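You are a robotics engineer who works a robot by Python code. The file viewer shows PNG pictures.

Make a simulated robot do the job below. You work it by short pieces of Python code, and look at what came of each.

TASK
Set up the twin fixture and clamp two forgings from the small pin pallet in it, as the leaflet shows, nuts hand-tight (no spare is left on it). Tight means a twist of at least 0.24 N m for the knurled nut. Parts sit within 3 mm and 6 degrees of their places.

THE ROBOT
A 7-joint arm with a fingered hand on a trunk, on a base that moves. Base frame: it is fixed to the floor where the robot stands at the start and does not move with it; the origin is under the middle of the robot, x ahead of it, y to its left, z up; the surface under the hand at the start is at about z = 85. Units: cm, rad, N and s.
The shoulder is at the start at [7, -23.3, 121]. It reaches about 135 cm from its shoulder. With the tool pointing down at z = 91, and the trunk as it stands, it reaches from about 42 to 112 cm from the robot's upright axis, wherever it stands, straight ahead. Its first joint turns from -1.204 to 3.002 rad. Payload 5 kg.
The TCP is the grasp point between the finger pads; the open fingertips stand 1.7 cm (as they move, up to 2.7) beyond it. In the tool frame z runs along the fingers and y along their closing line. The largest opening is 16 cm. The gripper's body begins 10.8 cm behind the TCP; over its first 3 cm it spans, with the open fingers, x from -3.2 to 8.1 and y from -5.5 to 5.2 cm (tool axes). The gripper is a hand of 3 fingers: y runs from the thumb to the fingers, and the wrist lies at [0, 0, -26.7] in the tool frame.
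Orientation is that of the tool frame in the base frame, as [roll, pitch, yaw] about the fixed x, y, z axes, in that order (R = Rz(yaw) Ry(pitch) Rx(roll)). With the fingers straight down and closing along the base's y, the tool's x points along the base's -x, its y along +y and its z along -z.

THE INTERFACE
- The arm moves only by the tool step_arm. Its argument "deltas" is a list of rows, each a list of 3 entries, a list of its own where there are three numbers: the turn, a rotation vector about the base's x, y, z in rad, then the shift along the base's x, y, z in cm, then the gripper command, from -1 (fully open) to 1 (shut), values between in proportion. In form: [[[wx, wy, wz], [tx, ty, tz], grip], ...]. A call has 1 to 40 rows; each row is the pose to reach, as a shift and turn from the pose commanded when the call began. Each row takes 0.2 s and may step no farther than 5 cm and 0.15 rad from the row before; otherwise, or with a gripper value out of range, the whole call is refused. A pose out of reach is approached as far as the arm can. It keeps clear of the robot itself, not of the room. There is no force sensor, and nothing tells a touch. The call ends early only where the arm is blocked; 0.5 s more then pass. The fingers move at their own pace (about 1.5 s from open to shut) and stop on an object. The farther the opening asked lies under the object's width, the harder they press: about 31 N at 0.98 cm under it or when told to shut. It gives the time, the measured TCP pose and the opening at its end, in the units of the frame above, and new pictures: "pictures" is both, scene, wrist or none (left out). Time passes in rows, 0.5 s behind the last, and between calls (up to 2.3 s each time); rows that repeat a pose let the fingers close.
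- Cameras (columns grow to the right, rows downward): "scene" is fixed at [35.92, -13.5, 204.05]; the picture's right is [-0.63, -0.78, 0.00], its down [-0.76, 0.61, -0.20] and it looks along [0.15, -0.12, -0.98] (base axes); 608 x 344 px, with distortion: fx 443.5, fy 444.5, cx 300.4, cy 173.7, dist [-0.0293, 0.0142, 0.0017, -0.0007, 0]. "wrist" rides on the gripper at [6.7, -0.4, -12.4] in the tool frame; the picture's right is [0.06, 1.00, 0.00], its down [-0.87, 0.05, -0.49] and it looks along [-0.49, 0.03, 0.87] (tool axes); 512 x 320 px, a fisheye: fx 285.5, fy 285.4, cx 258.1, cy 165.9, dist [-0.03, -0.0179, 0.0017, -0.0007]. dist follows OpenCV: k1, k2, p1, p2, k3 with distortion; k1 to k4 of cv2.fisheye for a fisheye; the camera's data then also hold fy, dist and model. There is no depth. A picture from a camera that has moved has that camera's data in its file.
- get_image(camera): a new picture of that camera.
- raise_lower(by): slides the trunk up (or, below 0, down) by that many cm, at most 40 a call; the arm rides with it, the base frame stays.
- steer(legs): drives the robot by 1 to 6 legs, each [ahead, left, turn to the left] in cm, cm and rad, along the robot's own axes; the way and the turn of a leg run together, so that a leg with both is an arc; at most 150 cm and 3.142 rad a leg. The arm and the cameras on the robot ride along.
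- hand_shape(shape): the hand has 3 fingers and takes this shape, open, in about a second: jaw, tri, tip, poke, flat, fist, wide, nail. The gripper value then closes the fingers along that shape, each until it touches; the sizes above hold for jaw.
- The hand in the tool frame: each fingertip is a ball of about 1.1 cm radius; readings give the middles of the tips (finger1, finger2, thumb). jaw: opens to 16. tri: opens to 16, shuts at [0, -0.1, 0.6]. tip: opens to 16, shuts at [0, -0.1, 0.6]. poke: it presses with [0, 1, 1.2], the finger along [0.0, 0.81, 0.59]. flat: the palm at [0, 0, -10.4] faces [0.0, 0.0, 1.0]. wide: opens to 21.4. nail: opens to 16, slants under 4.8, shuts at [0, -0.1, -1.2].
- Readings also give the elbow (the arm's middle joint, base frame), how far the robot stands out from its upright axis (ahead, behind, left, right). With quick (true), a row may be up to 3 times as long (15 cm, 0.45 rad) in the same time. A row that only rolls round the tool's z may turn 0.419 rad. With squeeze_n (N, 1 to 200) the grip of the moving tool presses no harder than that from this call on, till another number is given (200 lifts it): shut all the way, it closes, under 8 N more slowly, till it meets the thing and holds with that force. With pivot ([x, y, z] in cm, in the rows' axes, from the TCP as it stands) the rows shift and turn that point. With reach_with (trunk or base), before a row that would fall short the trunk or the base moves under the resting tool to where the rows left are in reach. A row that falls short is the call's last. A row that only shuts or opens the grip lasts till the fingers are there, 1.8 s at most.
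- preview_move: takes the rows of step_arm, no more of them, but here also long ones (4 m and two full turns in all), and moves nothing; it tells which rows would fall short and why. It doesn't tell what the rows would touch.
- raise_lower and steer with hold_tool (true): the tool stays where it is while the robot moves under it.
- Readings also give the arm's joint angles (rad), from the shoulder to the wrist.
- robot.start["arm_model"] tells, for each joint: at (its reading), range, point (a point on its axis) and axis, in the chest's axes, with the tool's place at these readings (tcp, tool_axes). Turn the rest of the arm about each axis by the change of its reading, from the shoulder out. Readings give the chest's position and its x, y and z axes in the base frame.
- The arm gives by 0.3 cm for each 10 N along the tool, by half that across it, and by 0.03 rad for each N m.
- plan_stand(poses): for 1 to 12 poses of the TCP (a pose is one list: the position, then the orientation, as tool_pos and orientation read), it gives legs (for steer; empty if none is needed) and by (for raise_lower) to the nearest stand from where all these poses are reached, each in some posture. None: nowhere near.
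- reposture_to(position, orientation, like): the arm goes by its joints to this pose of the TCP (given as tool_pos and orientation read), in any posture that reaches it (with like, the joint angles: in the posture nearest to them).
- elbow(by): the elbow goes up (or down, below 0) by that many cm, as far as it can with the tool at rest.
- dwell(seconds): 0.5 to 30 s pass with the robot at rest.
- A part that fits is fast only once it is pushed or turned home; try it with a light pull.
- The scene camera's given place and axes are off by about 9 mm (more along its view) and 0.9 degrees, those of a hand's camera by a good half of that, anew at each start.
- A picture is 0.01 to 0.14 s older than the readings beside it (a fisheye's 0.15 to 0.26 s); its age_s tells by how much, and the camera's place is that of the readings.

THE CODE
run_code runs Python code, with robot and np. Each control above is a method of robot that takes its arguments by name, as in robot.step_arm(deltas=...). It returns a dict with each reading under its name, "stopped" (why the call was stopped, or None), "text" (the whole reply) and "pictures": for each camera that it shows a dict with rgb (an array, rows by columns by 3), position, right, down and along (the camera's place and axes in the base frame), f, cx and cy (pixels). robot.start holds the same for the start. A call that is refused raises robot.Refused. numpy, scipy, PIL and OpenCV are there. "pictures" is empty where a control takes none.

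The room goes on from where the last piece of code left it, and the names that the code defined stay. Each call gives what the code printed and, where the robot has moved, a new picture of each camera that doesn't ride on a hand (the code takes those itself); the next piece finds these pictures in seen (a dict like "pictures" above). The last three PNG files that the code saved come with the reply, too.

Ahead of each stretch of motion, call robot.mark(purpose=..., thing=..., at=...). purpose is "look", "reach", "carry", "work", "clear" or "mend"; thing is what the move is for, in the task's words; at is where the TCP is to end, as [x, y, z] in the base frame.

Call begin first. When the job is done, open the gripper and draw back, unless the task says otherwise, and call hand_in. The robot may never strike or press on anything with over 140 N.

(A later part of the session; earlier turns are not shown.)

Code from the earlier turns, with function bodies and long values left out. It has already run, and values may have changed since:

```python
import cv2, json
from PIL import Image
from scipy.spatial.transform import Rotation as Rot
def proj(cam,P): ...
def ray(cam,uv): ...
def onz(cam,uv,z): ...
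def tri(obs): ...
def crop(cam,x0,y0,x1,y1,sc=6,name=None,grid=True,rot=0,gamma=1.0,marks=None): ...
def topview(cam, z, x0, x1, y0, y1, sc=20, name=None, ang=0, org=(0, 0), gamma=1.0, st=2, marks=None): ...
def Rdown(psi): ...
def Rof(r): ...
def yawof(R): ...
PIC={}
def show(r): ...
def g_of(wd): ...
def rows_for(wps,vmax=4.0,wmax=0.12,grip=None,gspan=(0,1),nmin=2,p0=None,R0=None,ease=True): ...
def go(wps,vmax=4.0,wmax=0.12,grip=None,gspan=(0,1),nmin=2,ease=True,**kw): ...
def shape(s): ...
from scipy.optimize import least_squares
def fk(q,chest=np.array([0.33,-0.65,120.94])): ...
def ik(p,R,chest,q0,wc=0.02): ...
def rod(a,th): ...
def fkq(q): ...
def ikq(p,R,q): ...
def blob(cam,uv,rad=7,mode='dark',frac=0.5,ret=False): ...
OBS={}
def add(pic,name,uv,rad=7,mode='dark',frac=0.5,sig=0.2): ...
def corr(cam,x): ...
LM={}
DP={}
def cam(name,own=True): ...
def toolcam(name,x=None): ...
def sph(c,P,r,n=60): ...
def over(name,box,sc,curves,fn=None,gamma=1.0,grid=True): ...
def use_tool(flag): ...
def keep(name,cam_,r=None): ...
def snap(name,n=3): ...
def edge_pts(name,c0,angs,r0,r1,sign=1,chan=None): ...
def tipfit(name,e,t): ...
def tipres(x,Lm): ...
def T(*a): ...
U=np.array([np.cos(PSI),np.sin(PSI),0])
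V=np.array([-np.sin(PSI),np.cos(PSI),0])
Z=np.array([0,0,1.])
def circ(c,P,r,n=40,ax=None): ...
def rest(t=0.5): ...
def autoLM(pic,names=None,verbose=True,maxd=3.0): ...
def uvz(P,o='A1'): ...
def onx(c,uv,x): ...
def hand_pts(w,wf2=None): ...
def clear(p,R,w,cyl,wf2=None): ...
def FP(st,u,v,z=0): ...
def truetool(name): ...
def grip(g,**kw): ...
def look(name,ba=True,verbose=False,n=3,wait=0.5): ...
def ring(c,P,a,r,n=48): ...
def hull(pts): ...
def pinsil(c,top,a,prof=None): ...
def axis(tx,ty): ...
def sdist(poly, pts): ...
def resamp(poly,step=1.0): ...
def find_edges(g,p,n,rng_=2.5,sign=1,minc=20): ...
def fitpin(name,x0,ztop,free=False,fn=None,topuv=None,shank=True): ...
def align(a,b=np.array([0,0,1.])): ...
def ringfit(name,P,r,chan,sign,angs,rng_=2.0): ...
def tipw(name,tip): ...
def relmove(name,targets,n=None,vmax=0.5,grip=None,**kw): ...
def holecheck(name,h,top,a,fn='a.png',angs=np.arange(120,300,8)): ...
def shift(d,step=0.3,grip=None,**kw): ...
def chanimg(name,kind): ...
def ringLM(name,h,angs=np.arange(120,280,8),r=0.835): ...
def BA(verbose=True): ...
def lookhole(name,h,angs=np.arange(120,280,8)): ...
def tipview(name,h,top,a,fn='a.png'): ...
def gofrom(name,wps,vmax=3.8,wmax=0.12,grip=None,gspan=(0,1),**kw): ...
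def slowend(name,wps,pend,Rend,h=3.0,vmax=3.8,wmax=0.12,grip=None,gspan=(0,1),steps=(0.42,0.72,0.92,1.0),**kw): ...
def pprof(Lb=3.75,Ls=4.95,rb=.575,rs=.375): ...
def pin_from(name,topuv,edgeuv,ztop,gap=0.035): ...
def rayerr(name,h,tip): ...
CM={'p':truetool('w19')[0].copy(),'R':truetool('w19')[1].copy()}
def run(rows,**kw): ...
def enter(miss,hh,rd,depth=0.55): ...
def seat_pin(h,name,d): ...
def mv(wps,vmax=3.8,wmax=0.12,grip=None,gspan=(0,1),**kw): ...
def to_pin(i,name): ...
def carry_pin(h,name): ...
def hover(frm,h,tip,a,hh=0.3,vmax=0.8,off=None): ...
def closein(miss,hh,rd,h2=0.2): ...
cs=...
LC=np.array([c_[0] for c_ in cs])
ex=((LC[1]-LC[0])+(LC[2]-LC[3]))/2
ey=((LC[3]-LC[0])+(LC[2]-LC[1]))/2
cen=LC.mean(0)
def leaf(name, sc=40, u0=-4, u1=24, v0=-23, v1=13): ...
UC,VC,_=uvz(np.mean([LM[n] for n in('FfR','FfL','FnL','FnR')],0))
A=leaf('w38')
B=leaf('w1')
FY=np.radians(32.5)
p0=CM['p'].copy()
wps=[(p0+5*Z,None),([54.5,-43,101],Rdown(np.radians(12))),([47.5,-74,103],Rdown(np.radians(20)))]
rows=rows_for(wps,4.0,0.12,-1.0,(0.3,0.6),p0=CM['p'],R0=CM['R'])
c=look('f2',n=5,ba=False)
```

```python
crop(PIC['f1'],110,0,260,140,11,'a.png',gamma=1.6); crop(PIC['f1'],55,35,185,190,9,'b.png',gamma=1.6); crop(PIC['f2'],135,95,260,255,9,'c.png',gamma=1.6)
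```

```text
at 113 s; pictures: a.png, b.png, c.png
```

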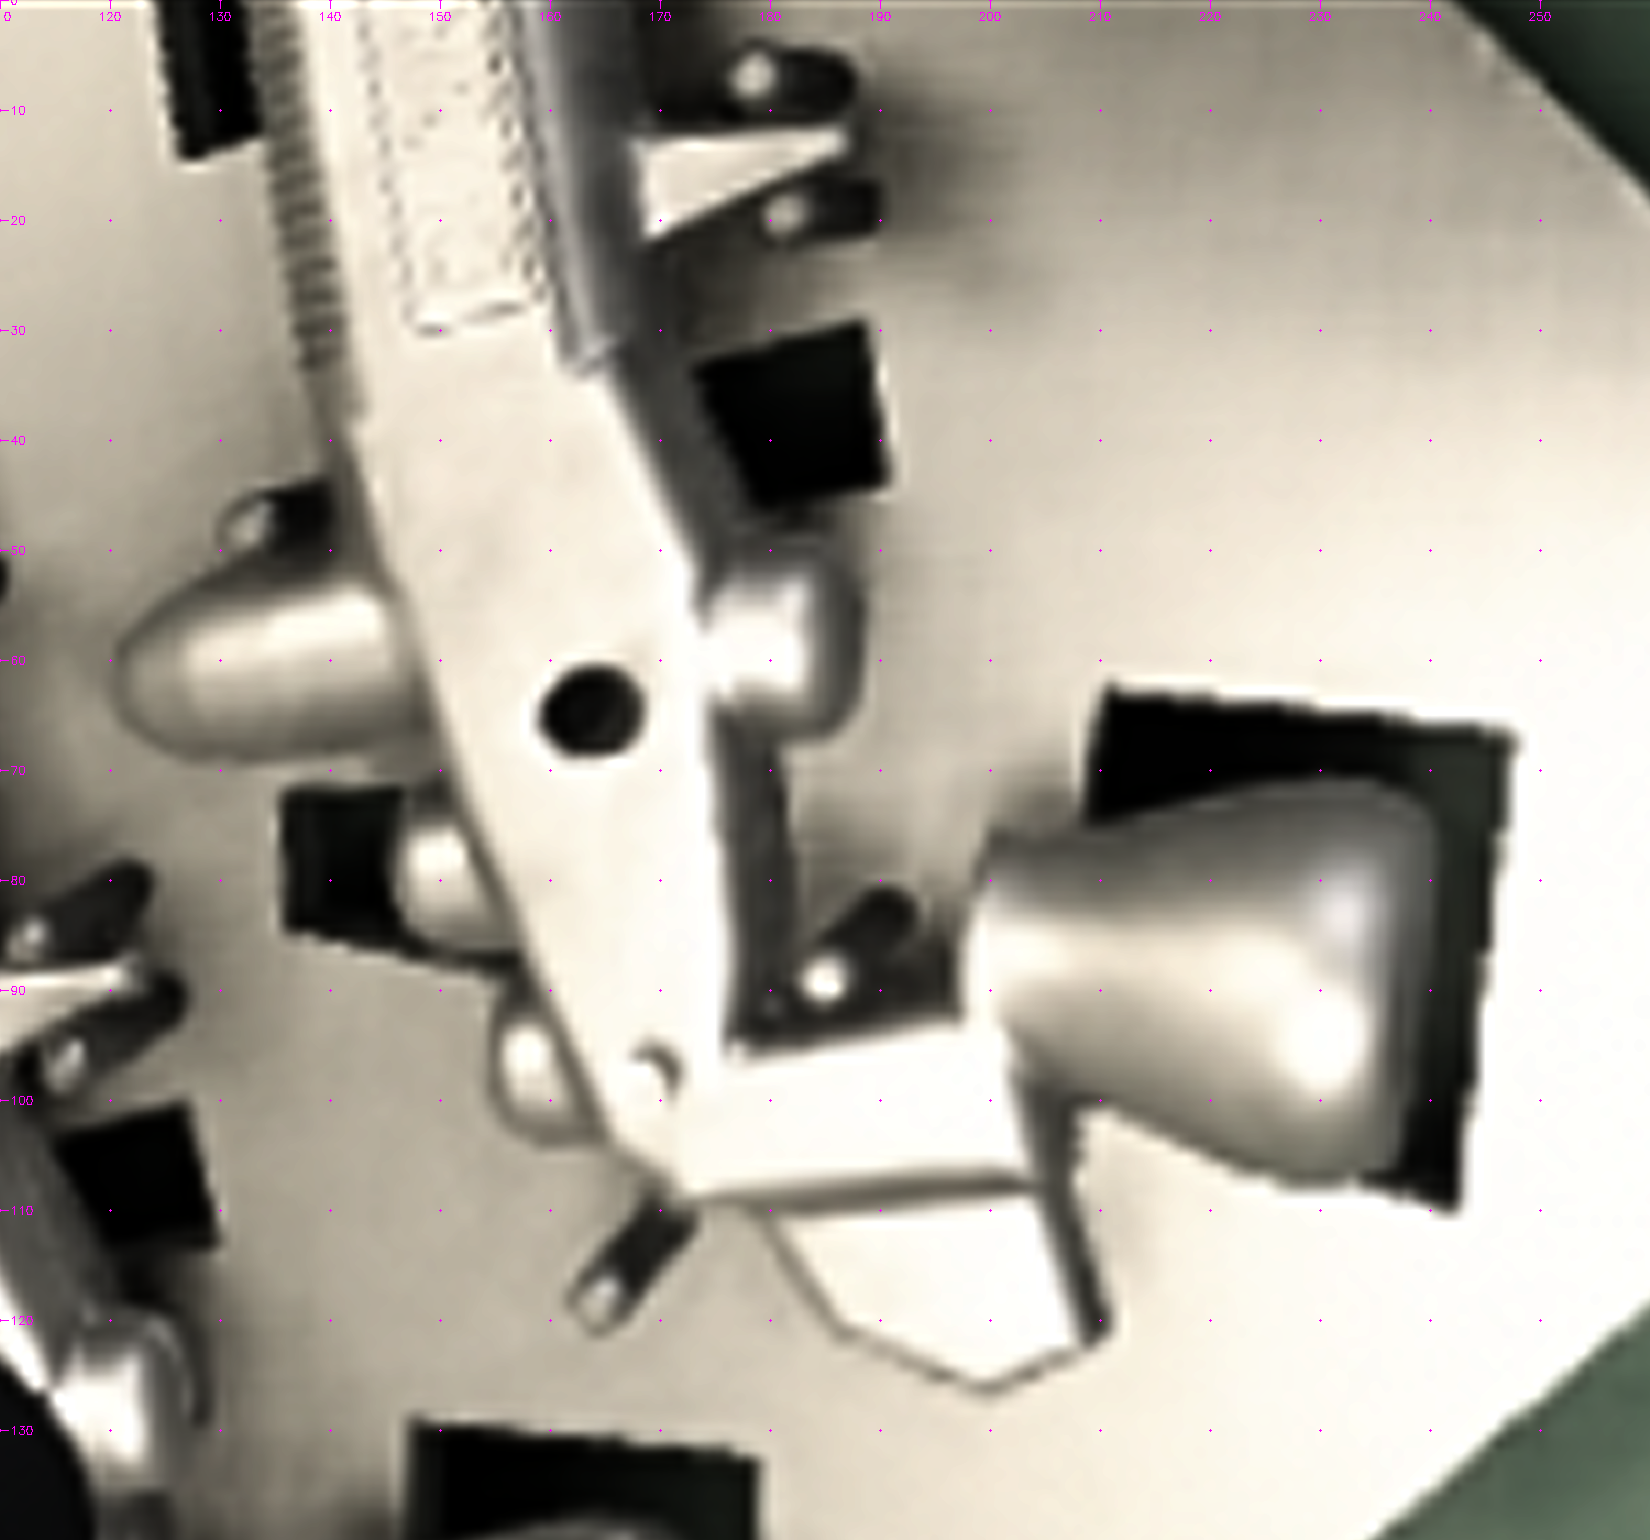

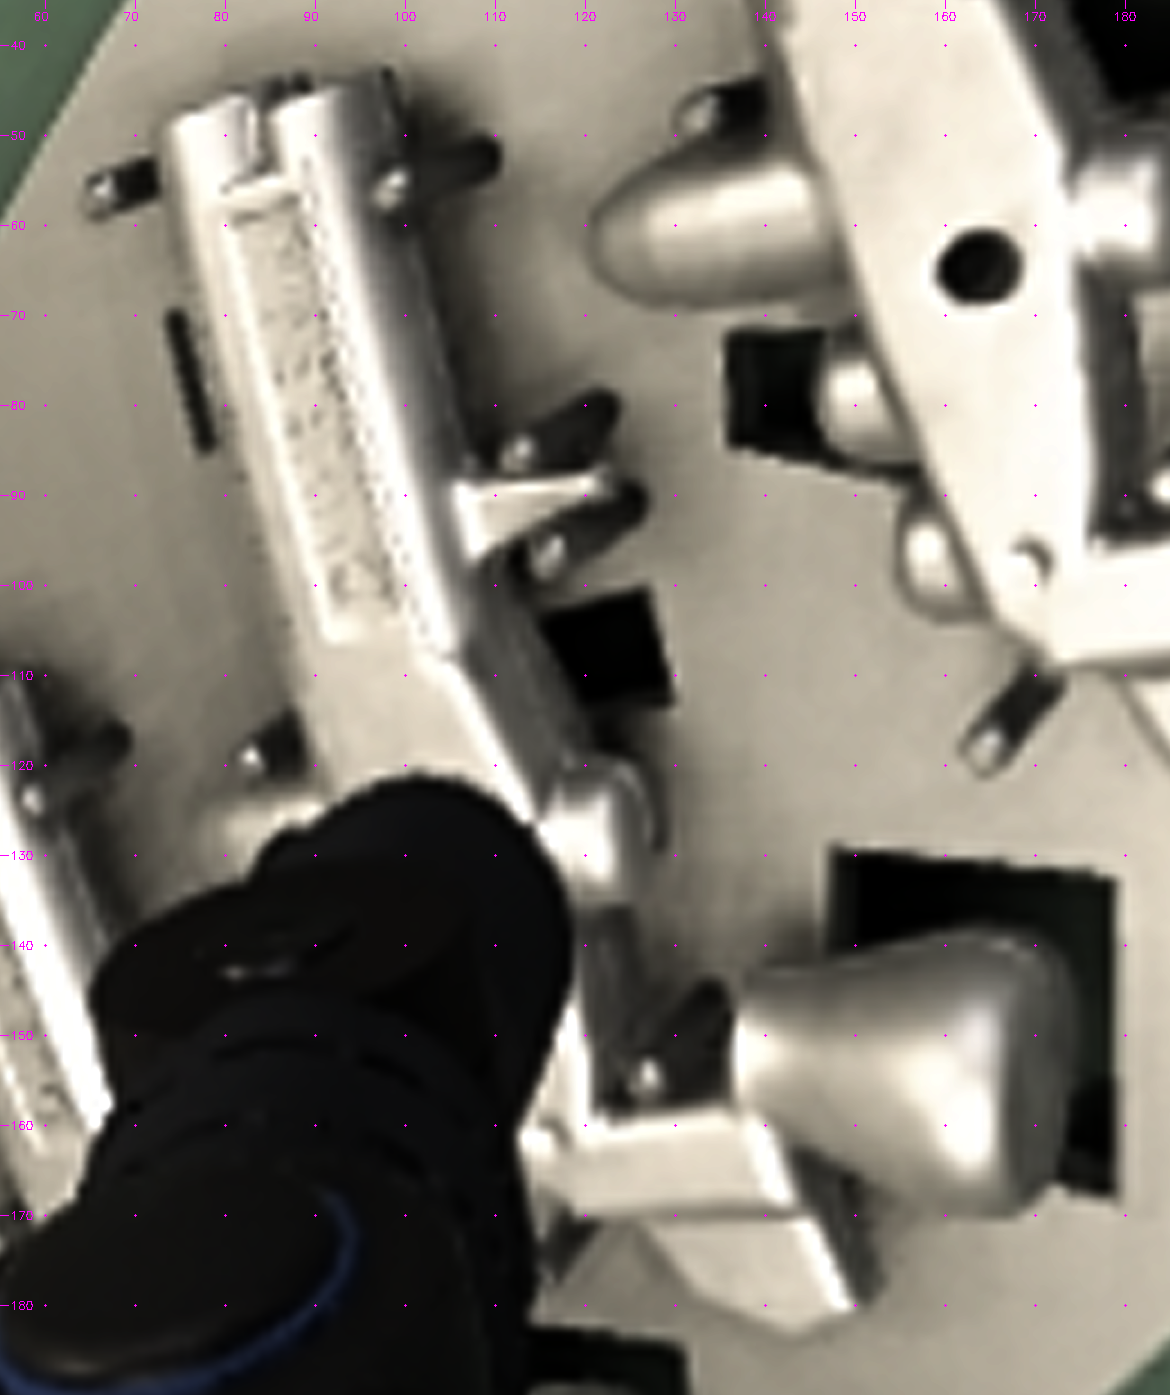

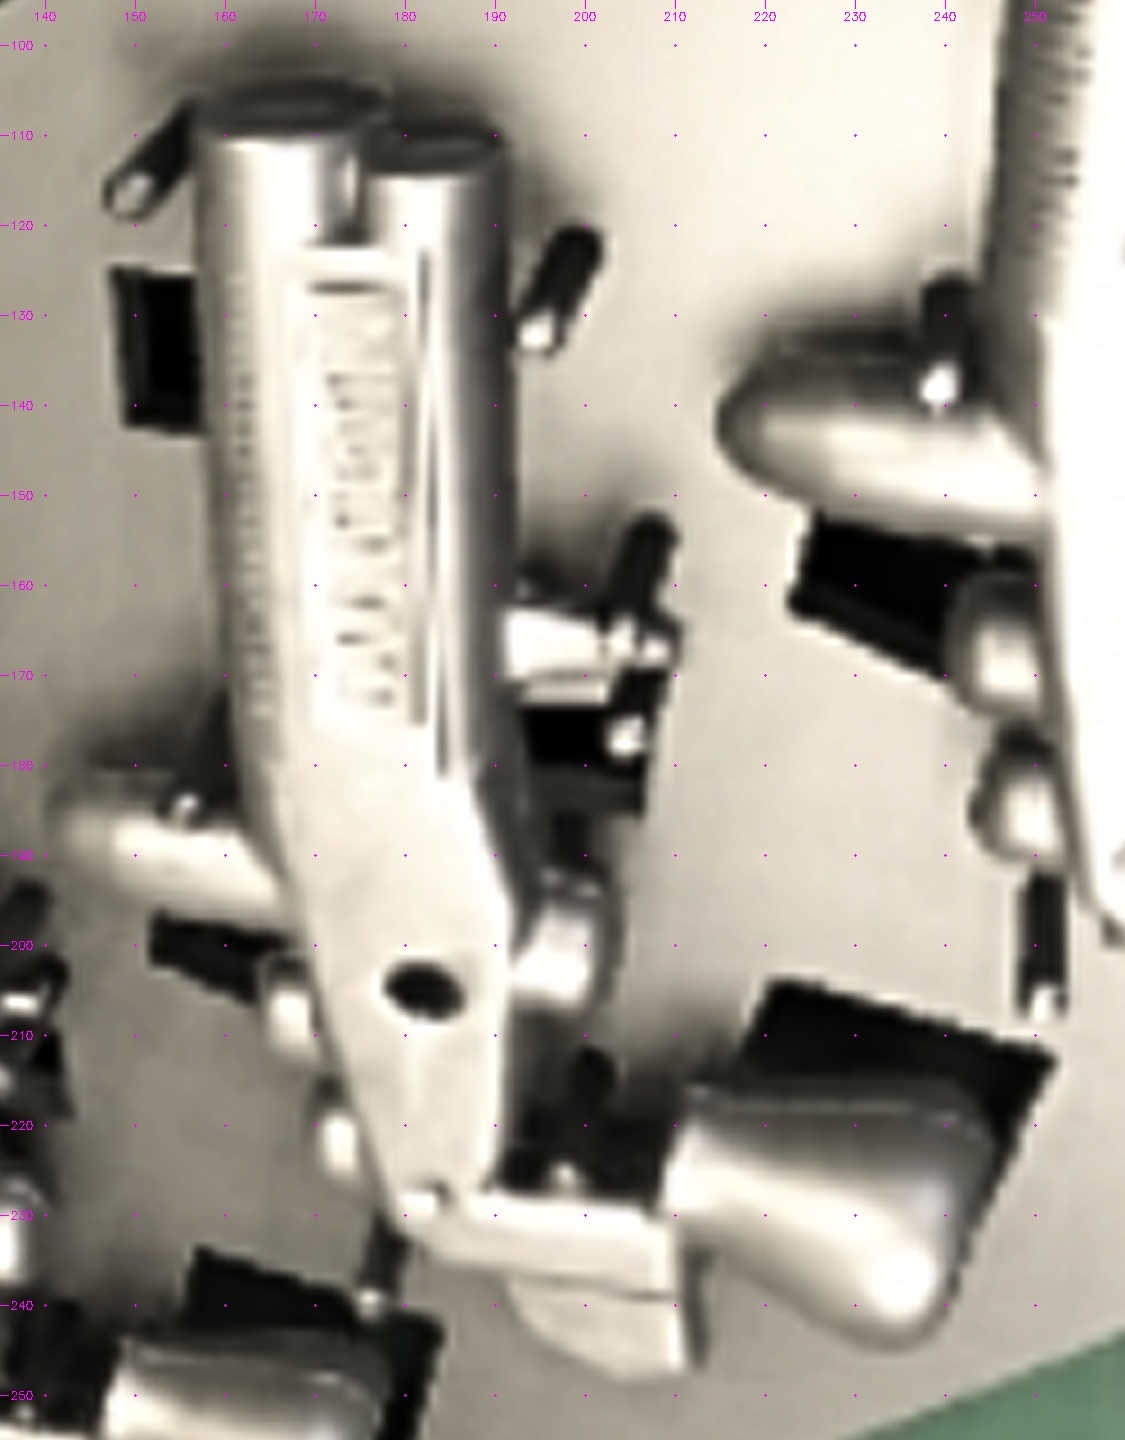

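```python
add('f1','H1',(163.7,64.5),7.5,'dark',.5); add('f2','H1',(267,162),8,'dark',.5); add('f2','H2',(182.3,205),7,'dark',.5)
add('w0','H2',(49,53),3.5,'dark',.5,sig=.3)
add('s5','H1',(479.8,59.6),3,'dark',.5,sig=.3); add('s5','H2',proj(cam('s5'),[58.3,-88.3,88.5])[0],3,'dark',.5,sig=.3)
pp={'pk1':(('f1',(210.7,62.3)),('f2',(304,163.5))),'pk2':(('f1',(248,66.7)),('f2',(334.5,173.7))),'pk3':(('f1',(147.2,128.9)),('f2',(220.8,203.6))),'pk4':(('f1',(179.3,132.6)),('f2',(252.6,212.3))),
'pk5':(('f1',(135.3,71.7)),('f2',(225.3,152))),'pk6':(('f1',(135.5,84.8)),('f2',(222.4,162.5))),'pk7':(('f1',(126.5,14.6)),('f2',(231.2,90.2))),'pk8':(('f1',(188.7,29)),('f2',(293.8,128)))}
for n,ob in pp.items():
    for p,uv in ob: add(p,n,uv,mode=None,sig=0.4)
for n in list(pp)+['H1','H2']: LM[n]=tri([(cam(p),OBS[(p,m)][0]) for p,m in OBS if m==n])[0]
BA(False)
for n in list(pp)+['H1','H2']: print(n,LM[n],[ (p,(proj(cam(p),LM[n])[0]-OBS[(p,m)][0]).round(1).tolist()) for p,m in OBS if m==n])
print(DP['f1'],DP['f2'])
for n,(a_,b_) in dict(dimple=((169.3,97.3),(261.5,190.7)),inner=((176,95.5),(268,190.7)),hdL=((204.3,106.5),(290.5,203)),tipfin=((209,122),(289,213.5)),apex=((200,126.5),(281,216.5)),lugtip=((186.7,13),(302.5,118.5)),
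    pinLug1=((178.6,6.8),(301.3,114)),pinLug2=((181.5,19.5),(299.5,127.5)),pinFin=((132.7,47.5),(239.5,138)),pinNotch=((184.8,88.8),(281,188)),pinHead=((164.5,118),(251,206.5)),
    plaqL=((159.3,27.5),(273.5,125.5)),plaqR=((148.3,30.3),(261,125)),
    p2nl=((98.5,56),(194.7,132)),p2nr=((66.3,56.3),(149.3,116.3))).items():
    print(n,*T('f1',a_,'f2',b_))
```

```text
cost 50.2 n 578 w [ 0.16  0.45 -0.56] [-0.07 -0.16  0.04] sd [0.05 0.04 0.07] [0.08 0.06 0.05] s [-0.96  0.57  0.5 ] [-0.68 -0.78 -0.28]
pk1 [ 47.04 -79.11  87.55] [('f1', [-0.2, 0.2]), ('f2', [0.2, -0.2])]
pk2 [ 46.05 -75.41  87.52] [('f1', [-0.0, 0.1]), ('f2', [0.1, -0.1])]
pk3 [ 56.77 -83.54  87.59] [('f1', [-0.1, 0.1]), ('f2', [0.1, -0.1])]
pk4 [ 55.77 -79.75  87.49] [('f1', [0.1, -0.2]), ('f2', [-0.2, 0.2])]
pk5 [ 50.72 -86.7   87.62] [('f1', [-0.2, 0.3]), ('f2', [0.2, -0.2])]
pk6 [ 52.1  -86.27  87.51] [('f1', [0.3, -0.4]), ('f2', [-0.3, 0.3])]
pk7 [ 44.92 -89.82  87.5 ] [('f1', [-0.1, 0.1]), ('f2', [0.1, -0.1])]
pk8 [ 44.54 -82.53  87.44] [('f1', [-0.1, 0.2]), ('f2', [0.2, -0.2])]
H1 [ 48.34 -83.21  89.7 ] [('f1', [0.0, -0.1]), ('f2', [-0.1, 0.1]), ('s5', [-0.0, 0.0])]
H2 [ 58.06 -87.57  89.66] [('f2', [-0.0, 0.0]), ('w0', [0.1, -0.0]), ('s5', [0.1, -0.0])]
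[ 0.    0.03  0.03 -0.    0.   -0.  ] [ 0.04 -0.03 -0.03  0.    0.    0.  ]
dimple [ 51.38 -81.65  89.66] [[-0.1, 0.1], [0.1, -0.1]]
inner [ 51.   -81.06  89.58] [[-0.2, 0.3], [0.2, -0.2]]
hdL [ 51.1  -77.96  89.32] [[0.1, -0.1], [-0.1, 0.1]]
tipfin [ 52.6  -76.95  88.97] [[0.3, -0.5], [-0.4, 0.4]]
apex [ 53.25 -77.65  89.36] [[0.4, -0.6], [-0.5, 0.5]]
lugtip [ 42.91 -83.    88.95] [[-0.2, 0.3], [0.2, -0.2]]
pinLug1 [ 42.47 -83.72  89.96] [[0.0, -0.0], [-0.0, 0.0]]
pinLug2 [ 43.58 -83.01  89.91] [[-0.1, 0.2], [0.2, -0.2]]
pinFin [ 47.61 -86.87  89.99] [[-0.1, 0.1], [0.1, -0.1]]
pinNotch [ 49.84 -80.35  89.95] [[0.2, -0.2], [-0.2, 0.2]]
pinHead [ 53.58 -81.45  89.89] [[0.0, -0.1], [-0.1, 0.1]]
plaqL [ 44.97 -84.95  89.53] [[0.1, -0.1], [-0.1, 0.1]]
plaqR [ 45.55 -85.93  89.63] [[0.0, -0.0], [-0.0, 0.0]]
p2nl [ 49.53 -90.63  89.9 ] [[-0.0, 0.0], [0.0, -0.0]]
p2nr [ 50.67 -95.15  89.8 ] [[-0.1, 0.1], [0.1, -0.1]]
at 113 s; pictures: none, as the robot has not moved
```

```python
ZPAL=87.53; ZTOP=89.68; ZM=88.6
def fview(name,H,phi,z,sc=50,gamma=1.5,u0=-1.5,u1=21,v0=-6,v1=10,hu=11.45,hv=1.4):
    Uf=np.array([np.cos(phi),np.sin(phi)]); Vf=np.array([-Uf[1],Uf[0]])
    org=np.array(H[:2])-hu*Uf-hv*Vf
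    return topview(cam(name),z,u0,u1,v0,v1,sc,None,phi,org,gamma,1)
FPINS={'p1':(0,0,.6),'p2':(5.01,-1.72,.6),'nl':(3.0,2.95,.33),'m':(12.72,2.89,.33),'f1':(17.1,1.36,.33),'f2':(18.7,2.7,.33),'stud':(8.66,4.14,.4),'heel':(8.65,6.86,.75)}
def drawpins(o,sc=50,u1=21,v1=10,P=FPINS,col=(255,0,0)):
    for n,(u,v,r) in P.items(): cv2.circle(o,(int((v1-v)*sc*8),int((u1-u)*sc*8)),int(r*sc*8),col,1,cv2.LINE_AA,3)
    return o
ph=np.radians(33.5)
A=drawpins(fview('f2',LM['H1'],ph,ZM)); B=drawpins(fview('f1',LM['H1'],ph,ZM))
Image.fromarray(np.hstack([A,B])).save('a.png')
Ls=np.mean([leaf(k,50,-1.5,21,-6-15.2,10-15.2).astype(float) for k in ('w38',)],0)
Ls=np.clip((Ls-30)*2,0,255).astype(np.uint8)
Image.fromarray(np.hstack([drawpins(np.ascontiguousarray(Ls)),drawpins(fview('f2',LM['H2'],ph,ZM))])).save('b.png')
```

```text
at 113 s; pictures: a.png, b.png
```

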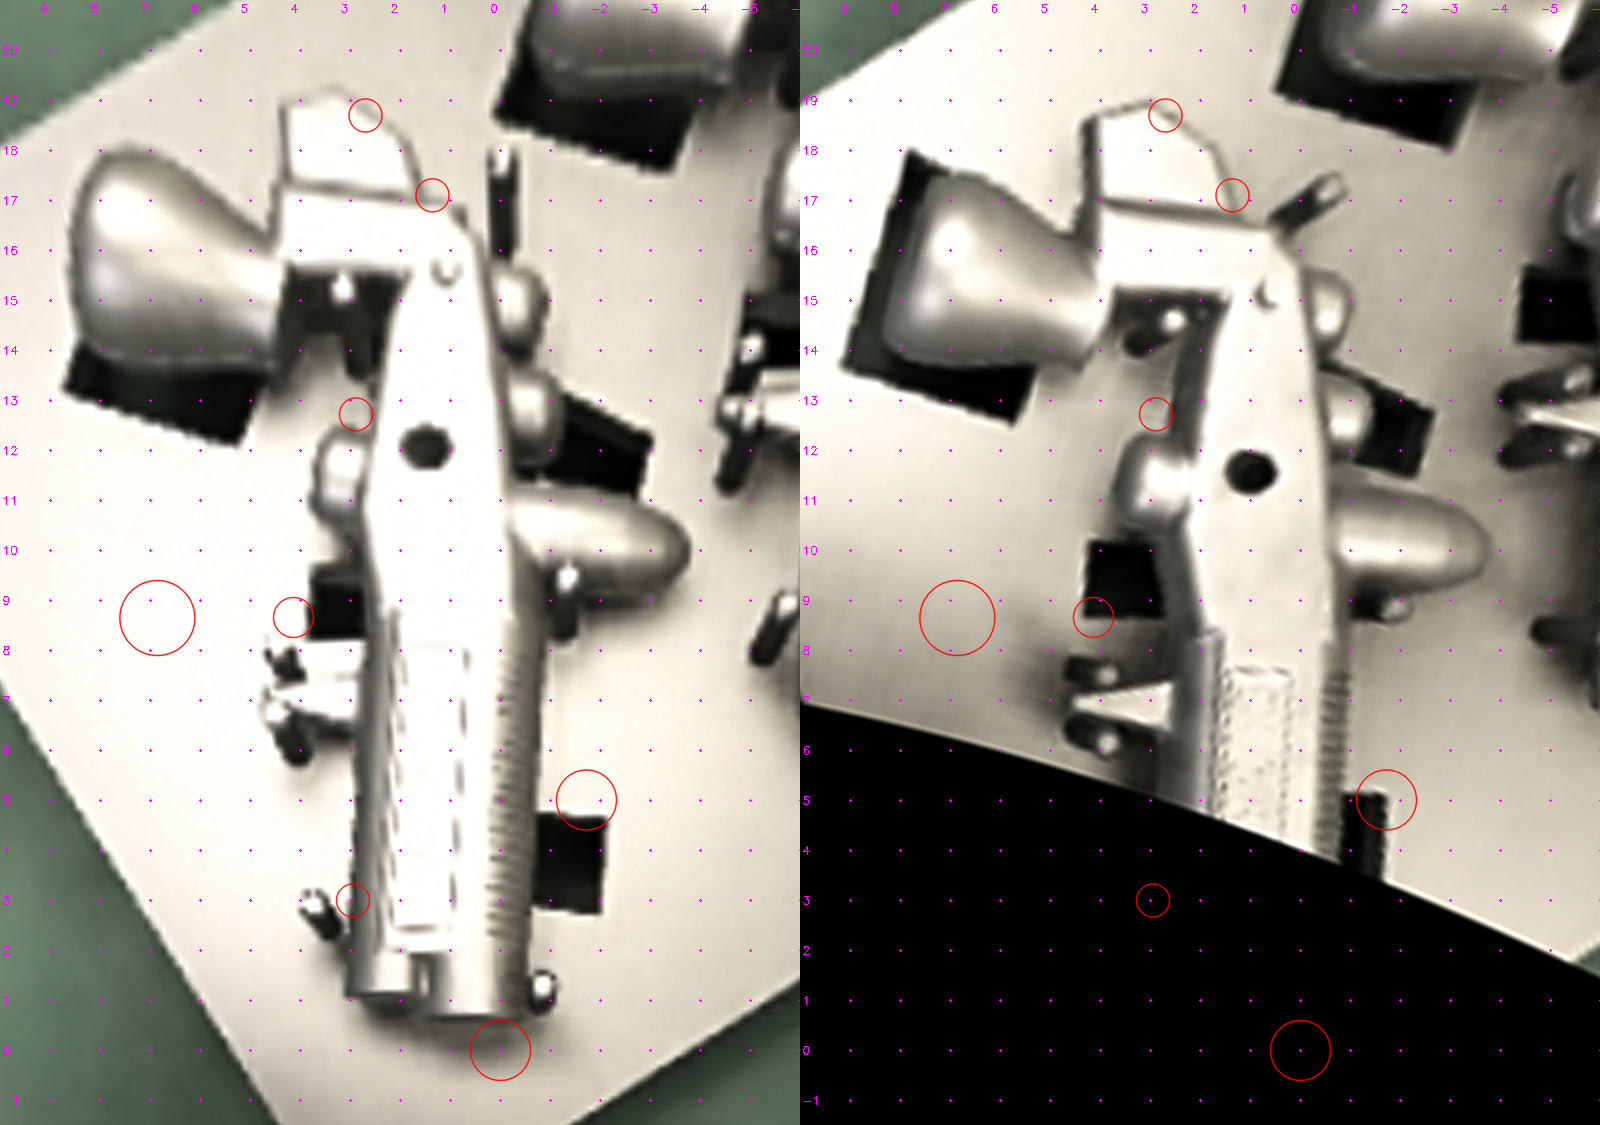

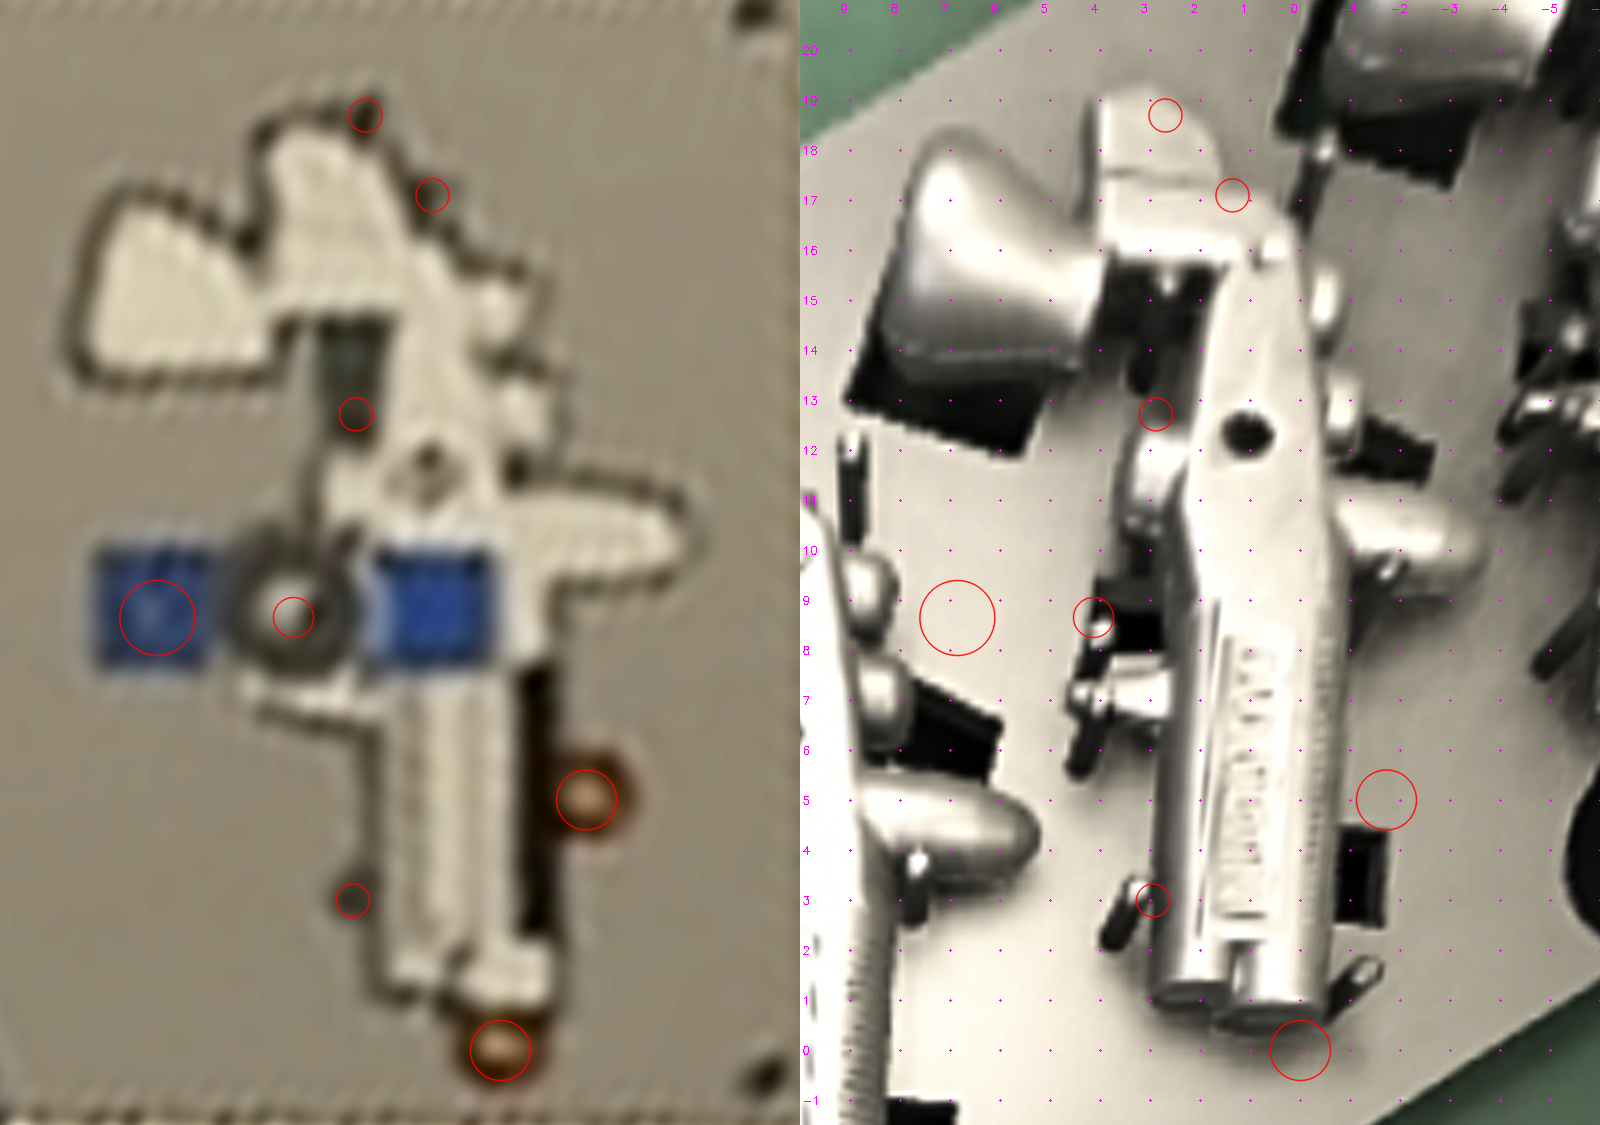

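```python
def occluded(name,P,margin=0.25):
    # is the world point hidden by the hand?
    p,R=truetool(name); c=cam(name)['position']; H=hand_pts(max(PIC[name]['width'],0),None); C=H[:,:3]@R.T+p
    P=np.atleast_2d(P); d=P-c; L=np.linalg.norm(d,axis=1,keepdims=True); d=d/L
    t=(C-c)@d.T; dist=np.sqrt(np.maximum(((C-c)**2).sum(1)[:,None]-t**2,0))
    return ((dist<(H[:,3:4]+margin))&(t<L.T)).any(0)
def cyl_edges(name,c0,r,z0,z1,n=10,rng_=2.0):
    cw=cam(name); g=PIC[name]['rgb'].astype(float).mean(2); d=(np.array(c0)-cw['position'])[:2]; D=np.linalg.norm(d); d/=D; s=np.array([-d[1],d[0],0]); out=[]
    if D<3: return np.zeros((0,3))
    zs=np.linspace(z0,z1,n)
    C=np.array([[c0[0],c0[1],z] for z in zs]); ok=~occluded(name,C,0.7); uv=proj(cw,C); ok&=(uv[:,0]>8)&(uv[:,0]<504)&(uv[:,1]>8)&(uv[:,1]<312)&((C-cw['position'])@cw['along']>0)
    if ok.sum()<3: return np.zeros((0,3))
    C=C[ok]
    for sg in (1,-1):
        p=proj(cw,C+sg*r*s); nn=p-proj(cw,C); ax=proj(cw,C+sg*r*s+0.1*Z)-p; ax/=np.linalg.norm(ax,axis=1,keepdims=True); nn-=ax*(nn*ax).sum(1,keepdims=True); nn/=np.linalg.norm(nn,axis=1,keepdims=True)
        e,k=find_edges(g,p,nn,rng_,1,25)
        if len(e): out.append(np.c_[ray(cw,e)[:,:2],np.full(len(e),sg)])
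    return np.concatenate(out) if out else np.zeros((0,3))
VIEWS=['w0','w1','w2','w3','w4','w7','w11','w18','w25','w32','w36','w38','f1']
DV=(LM['A1']-LM['B1']+LM['A2']-LM['B2'])/2; print(DV@U,DV@V)
def fitcyl(u,v,r,z0,z1):
    x=np.array([u,v,r])
    for it in range(3):
        D=[]
        for nm in VIEWS:
            for st in 'AB':
                e=cyl_edges(nm,FP(st,x[0],x[1]),x[2],z0,z1,rng_=2.0 if it==0 else 1.3)
                if len(e): D.append((nm,st,e))
        def f(y):
            o=[]
            for nm,st,e in D:
                cp=cam(nm)['position']; c=FP(st,y[0],y[1])[:2]-cp[:2]; dd=e[:,:2]/np.linalg.norm(e[:,:2],axis=1,keepdims=True)
                dist=dd[:,0]*c[1]-dd[:,1]*c[0]; L=np.linalg.norm(FP(st,y[0],y[1],89)-cp)
                o.append((dist+e[:,2]*(y[2]-y[3]*L/285))/(0.3*L/285))
            return np.concatenate(o)
        s=least_squares(lambda y:np.r_[f(y),y[3]/0.1],np.r_[x,0],loss='cauchy'); x=s.x[:3]
    return s.x,len(s.fun),np.median(np.abs(s.fun))
for n,(z0,z1) in dict(nl=(88.2,89.5),m=(88.4,89.5),f1=(87.6,89.5),f2=(87.6,89.5),stud=(87.6,91.5),heel=(87.6,90.2)).items():
    res=fitcyl(*FPINS[n],z0,z1); print(n,np.round(res[0],3).tolist(),res[1:]); FPINS[n]=tuple(res[0][:3])
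print(uvz(LM['A2']).round(3).tolist(),uvz(LM['B2'],'B1').round(3).tolist())
```

```text
-0.0308700741430576 15.215078835779382
nl [3.01, 2.923, 0.39, 0.024] (97, np.float64(0.3769408628753936))
m [12.809, 2.915, 0.399, 0.032] (321, np.float64(0.7613362236838087))
f1 [17.113, 1.407, 0.393, 0.053] (293, np.float64(0.8060832859713676))
f2 [18.713, 2.731, 0.383, 0.022] (341, np.float64(0.7193466549188892))
stud [8.731, 4.141, 0.374, 0.03] (213, np.float64(0.7517177419651231))
heel [8.71, 6.948, 0.788, 0.118] (258, np.float64(0.7458863135851659))
[5.025, -1.728, 87.057] [5.01, -1.704, 87.055]
at 113 s; pictures: none, as the robot has not moved
```

```python
angs=[]
for a_,b_,o in (('FnR','FnL',-90),('FfR','FfL',-90),('FnL','FfL',0),('FnR','FfR',0),('B1','A1',-90),('B2','A2',-90)):
    d=LM[b_]-LM[a_]; angs.append(np.degrees(np.arctan2(d[1],d[0]))+o)
print(np.round(angs,2).tolist())
old={n:FP('A',u,v)/2+FP('B',u,v)/2 for n,(u,v,r) in FPINS.items()}
PSI=np.radians(np.mean(angs[:4])); U=np.array([np.cos(PSI),np.sin(PSI),0]); V=np.array([-np.sin(PSI),np.cos(PSI),0])
o_=(LM['A1']+LM['B1'])/2
for n in FPINS:
    if n not in('p1','p2'): d=old[n]-o_; FPINS[n]=(d@U,d@V,FPINS[n][2])
d=(LM['A2']+LM['B2'])/2-o_; FPINS['p2']=(d@U,d@V,.6)
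print({k:np.round(v,2).tolist() for k,v in FPINS.items()})
ph=np.radians(30.5)
def fv(name,H,z,box,sc,gamma=1.5,ph_=None,hu=11.45,hv=1.4):
    o=fview(name,H,ph if ph_ is None else ph_,z,sc,gamma,box[0],box[1],box[2],box[3],hu,hv); return drawpins(o,sc,box[1],box[3])
box=(10,20.5,-2,6)
Image.fromarray(np.hstack([fv('f1',LM['H1'],ZM,box,75),fv('f1',LM['H1'],89.55,box,75),fv('f2',LM['H1'],89.55,box,75)])).save('a.png')
box=(-1,10,-3,6)
Image.fromarray(np.hstack([fv('f2',LM['H1'],ZM,box,90,1.0),fv('f2',LM['H2'],ZM,box,90,1.0)])).save('b.png')
```

```text
[-24.11, -24.08, -24.26, -24.27, -24.11, -24.16]
{'p1': [0.0, 0.0, 0.6], 'p2': [5.02, -1.72, 0.6], 'nl': [3.01, 2.92, 0.39], 'm': [12.81, 2.9, 0.4], 'f1': [17.12, 1.39, 0.39], 'f2': [18.72, 2.71, 0.38], 'stud': [8.74, 4.13, 0.37], 'heel': [8.72, 6.94, 0.79]}
at 113 s; pictures: a.png, b.png
```

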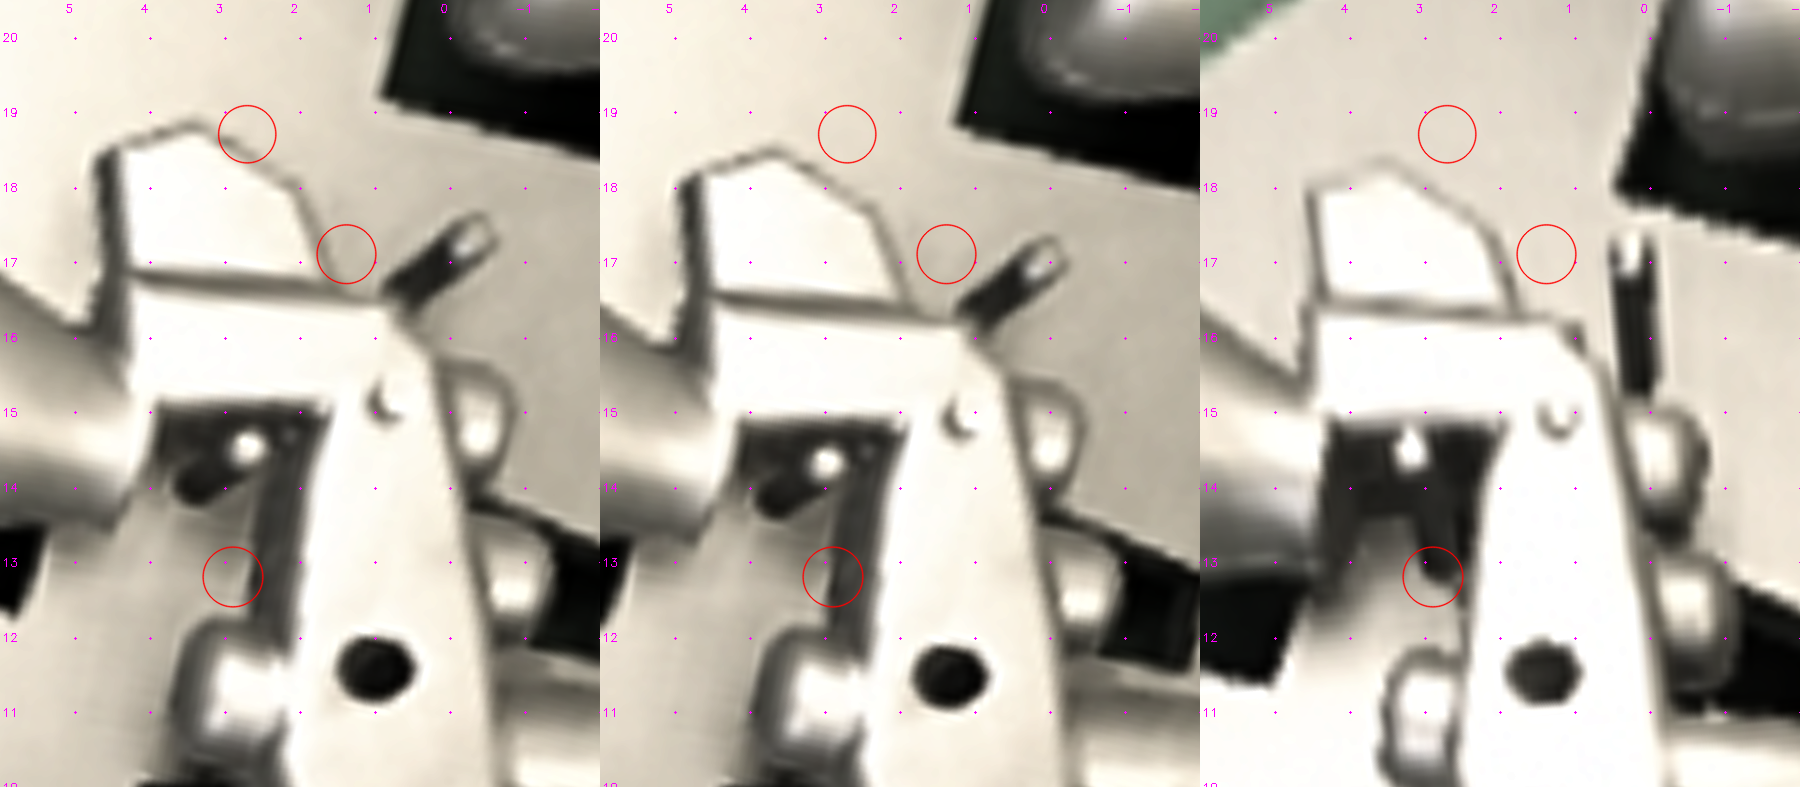

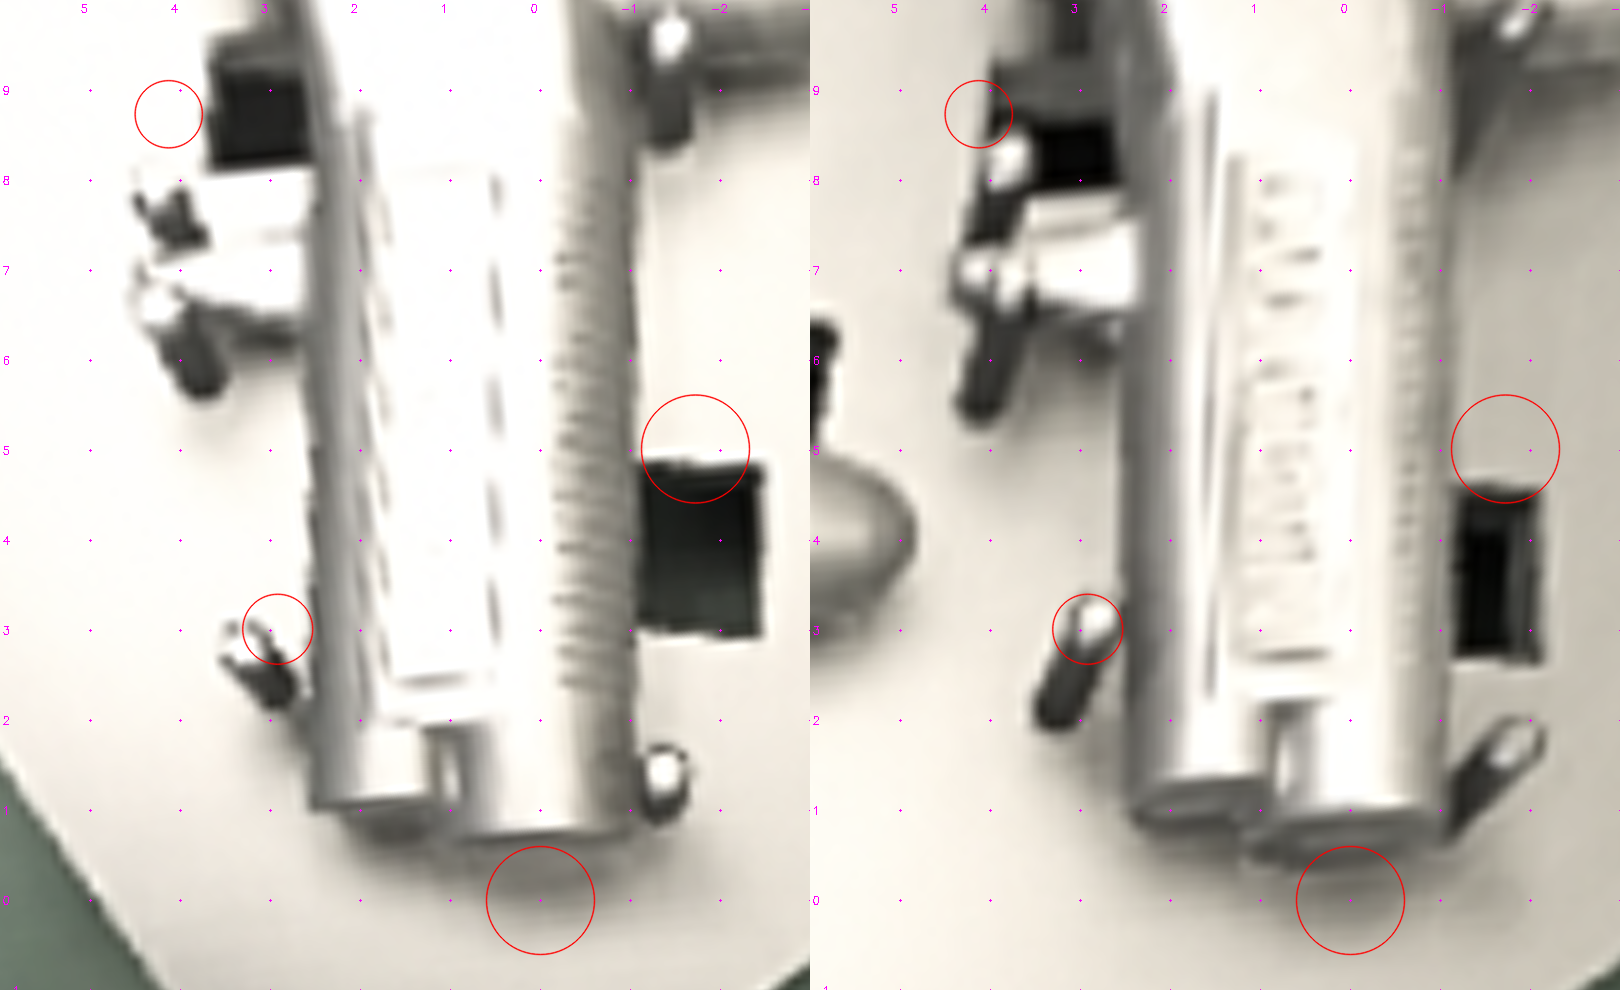

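```python
ph=np.radians(30.35); HU,HV=11.45,1.39
def ff(P,H,phi=None):
    phi=ph if phi is None else phi; d=np.array(P)[:2]-H[:2]; return np.array([HU+d@[np.cos(phi),np.sin(phi)],HV+d@[-np.sin(phi),np.cos(phi)]])
PP={'lug1':(42.47,-83.72),'lug2':(43.58,-83.01),'fin':(47.61,-86.87),'notch':(49.84,-80.35),'head':(53.58,-81.45)}
PP={n:T('f1',a_,'f2',b_)[0] for n,(a_,b_) in dict(lug1=((178.6,6.8),(301.3,114)),lug2=((181.5,19.5),(299.5,127.5)),fin=((132.7,47.5),(239.5,138)),notch=((184.8,88.8),(281,188)),head=((164.5,118),(251,206.5))).items()}
STEP=LM['H2']-LM['H1']; STEP[2]=0
PP['nl']=T('f1',(98.5,56),'f2',(194.7,132))[0]-STEP; PP['nr']=T('f1',(66.3,56.3),'f2',(149.3,116.3))[0]-STEP
PAL={}
for n,P in PP.items():
    print(n,ff(P,LM['H1']),'right nb',ff(P+STEP,LM['H1']),'left nb',ff(P-STEP,LM['H1']))
    for k in (-1,0,1): PAL[n+str(k)]=(*ff(P+k*STEP,LM['H1']),0.3)
G={'T':(12.7,-2.35,1.15),'A':(11.2,4.65,1.03),'B':(14.2,9.45,1.03),'Ao':(11.2,9.9,1.03)}
box=(4,20,-6,12); ims=[]
for nm in ('f1','f2'):
    o=fview(nm,LM['H1'],ph,ZM,50,1.4,*box,HU,HV); drawpins(o,50,box[1],box[3]); drawpins(o,50,box[1],box[3],PAL,(0,160,255)); drawpins(o,50,box[1],box[3],G,(0,220,0)); ims.append(o)
Image.fromarray(np.hstack(ims)).save('a.png')
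```

```text
lug1 [6.13 3.92] right nb [12.32 -4.76] left nb [-0.06 12.59]
lug2 [7.45 3.97] right nb [13.64 -4.7 ] left nb [ 1.26 12.64]
fin [ 8.97 -1.4 ] right nb [ 15.16 -10.07] left nb [2.78 7.27]
notch [14.19  3.1 ] right nb [20.38 -5.57] left nb [ 8.   11.78]
head [16.87  0.26] right nb [23.06 -8.41] left nb [10.68  8.94]
nl [2.55 3.06] right nb [ 8.74 -5.61] left nb [-3.64 11.73]
nr [ 1.24 -1.41] right nb [  7.43 -10.09] left nb [-4.95  7.26]
at 113 s; pictures: a.png
```

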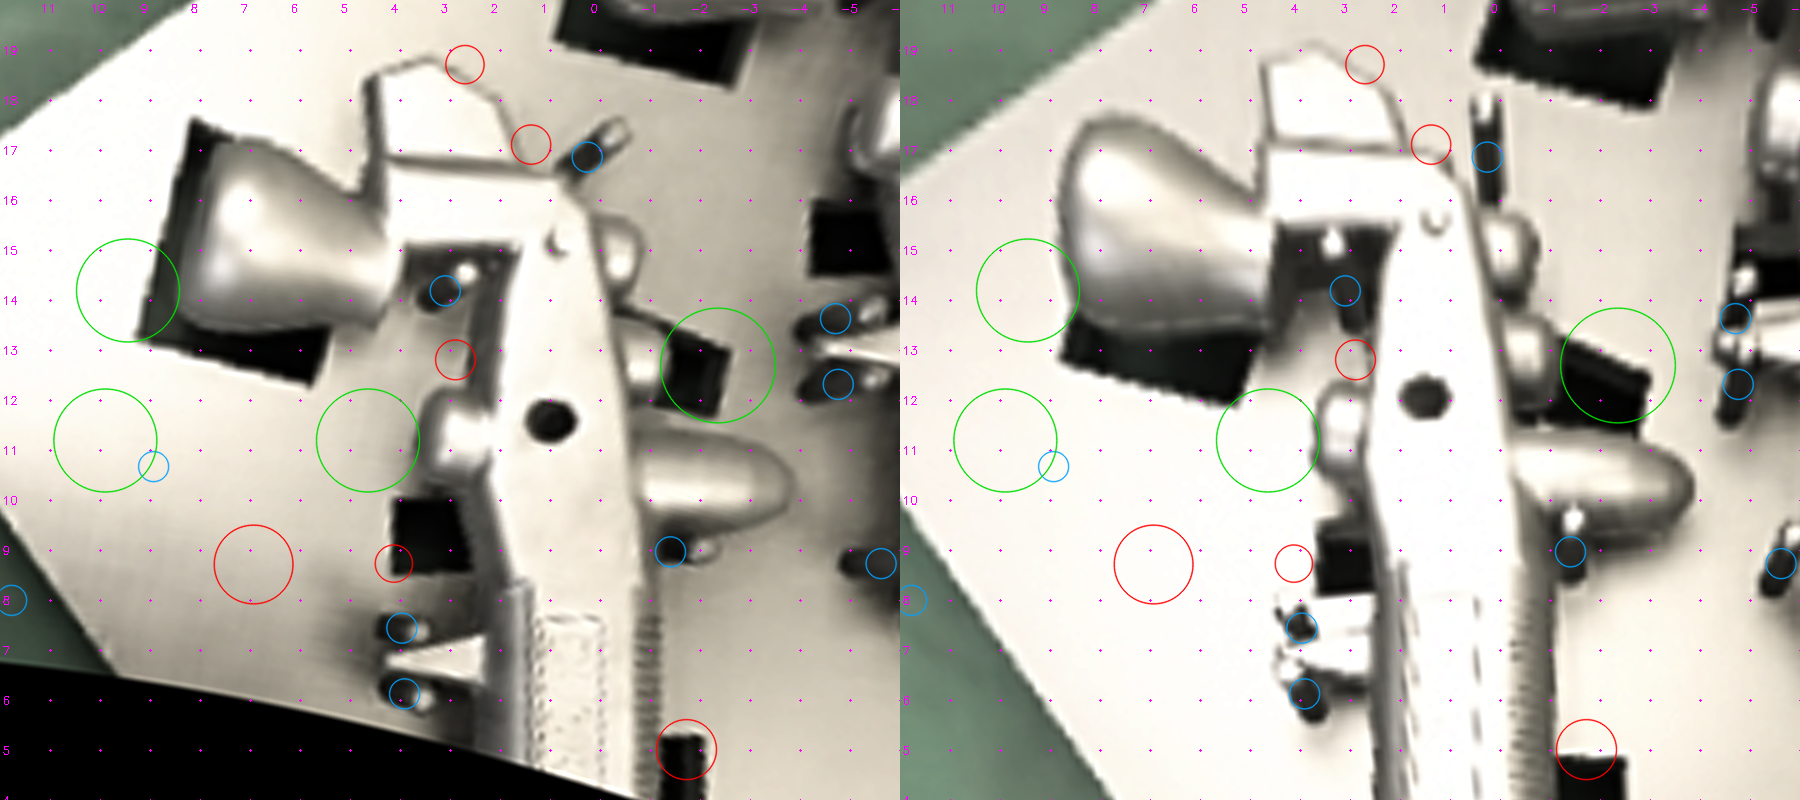

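```python
def fw(H,u,v,z,phi=None):
    phi=ph if phi is None else phi
    return np.array([H[0]+(u-HU)*np.cos(phi)-(v-HV)*np.sin(phi),H[1]+(u-HU)*np.sin(phi)+(v-HV)*np.cos(phi),z])
PG=fw(LM['H1'],12.96,3.54,89.27); RG=Rdown(ph-np.radians(3.5)); print(PG)
robot.mark(purpose='reach',thing='forging',at=PG.round(2).tolist())
off=np.array([-0.28,0,0.18]); Roff=Rot.from_rotvec(np.radians([0.3,-0.25,-0.15])).as_matrix()
mv([(PG+5.5*Z-off,Roff.T@RG),(PG+3.2*Z-off,Roff.T@RG)],vmax=2.5,grip=g_of(10.5),gspan=(0,0.4))
def palLM(name,names=('H1','H2')):
    cw=cam(name)
    for n in names:
        if occluded(name,LM[n],0.6)[0]: continue
        u=proj(cw,LM[n])[0]
        if not(10<u[0]<502 and 10<u[1]<310): continue
        rad=np.linalg.norm(circ(cw,LM[n],0.5)-u,axis=1).max()*1.45
        v=add(name,n,u,rad,'dark',.5); print(n,v-u)
c=look('f3',n=5,ba=False)
for k in [k for k in OBS if k[0]=='f3']: del OBS[k]
palLM('f3'); cw=cam('f3')
over('f3',(0,0,512,320),3.4,[([p],2) for p in proj(cw,[LM[n] for n in pp]+[LM['H1'],LM['H2']])],'a.png',gamma=1.3)
```

```text
[ 48.55 -80.59  89.27]
t 114.6 pos [48.79, -80.56, 92.23] yaw 26.73 tilt [ 0. -0.] w 10.57 stop None 
  tips [[1.52, 6.31, 0.62], [-1.53, 6.25, 0.69], [-0.03, -6.51, 0.56]] q [0.237, 2.058, -1.112, 1.208, -0.904, 0.716, -0.648]
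  read-cmd [-0.04  0.03 -0.06] [ 0.3  -0.32 -0.27]
f3 LMs ['FfR', 'FnR'] tool [ 48.84 -80.61  92.21] read [ 48.84 -80.61  92.21] yaw 26.73 tilt [ 0.19 -0.  ] tips [[1.52, 6.31, 0.62], [-1.53, 6.25, 0.69], [-0.03, -6.51, 0.56]]
H1 [-0.92  1.11]
at 115 s; pictures: scene, a.png
```

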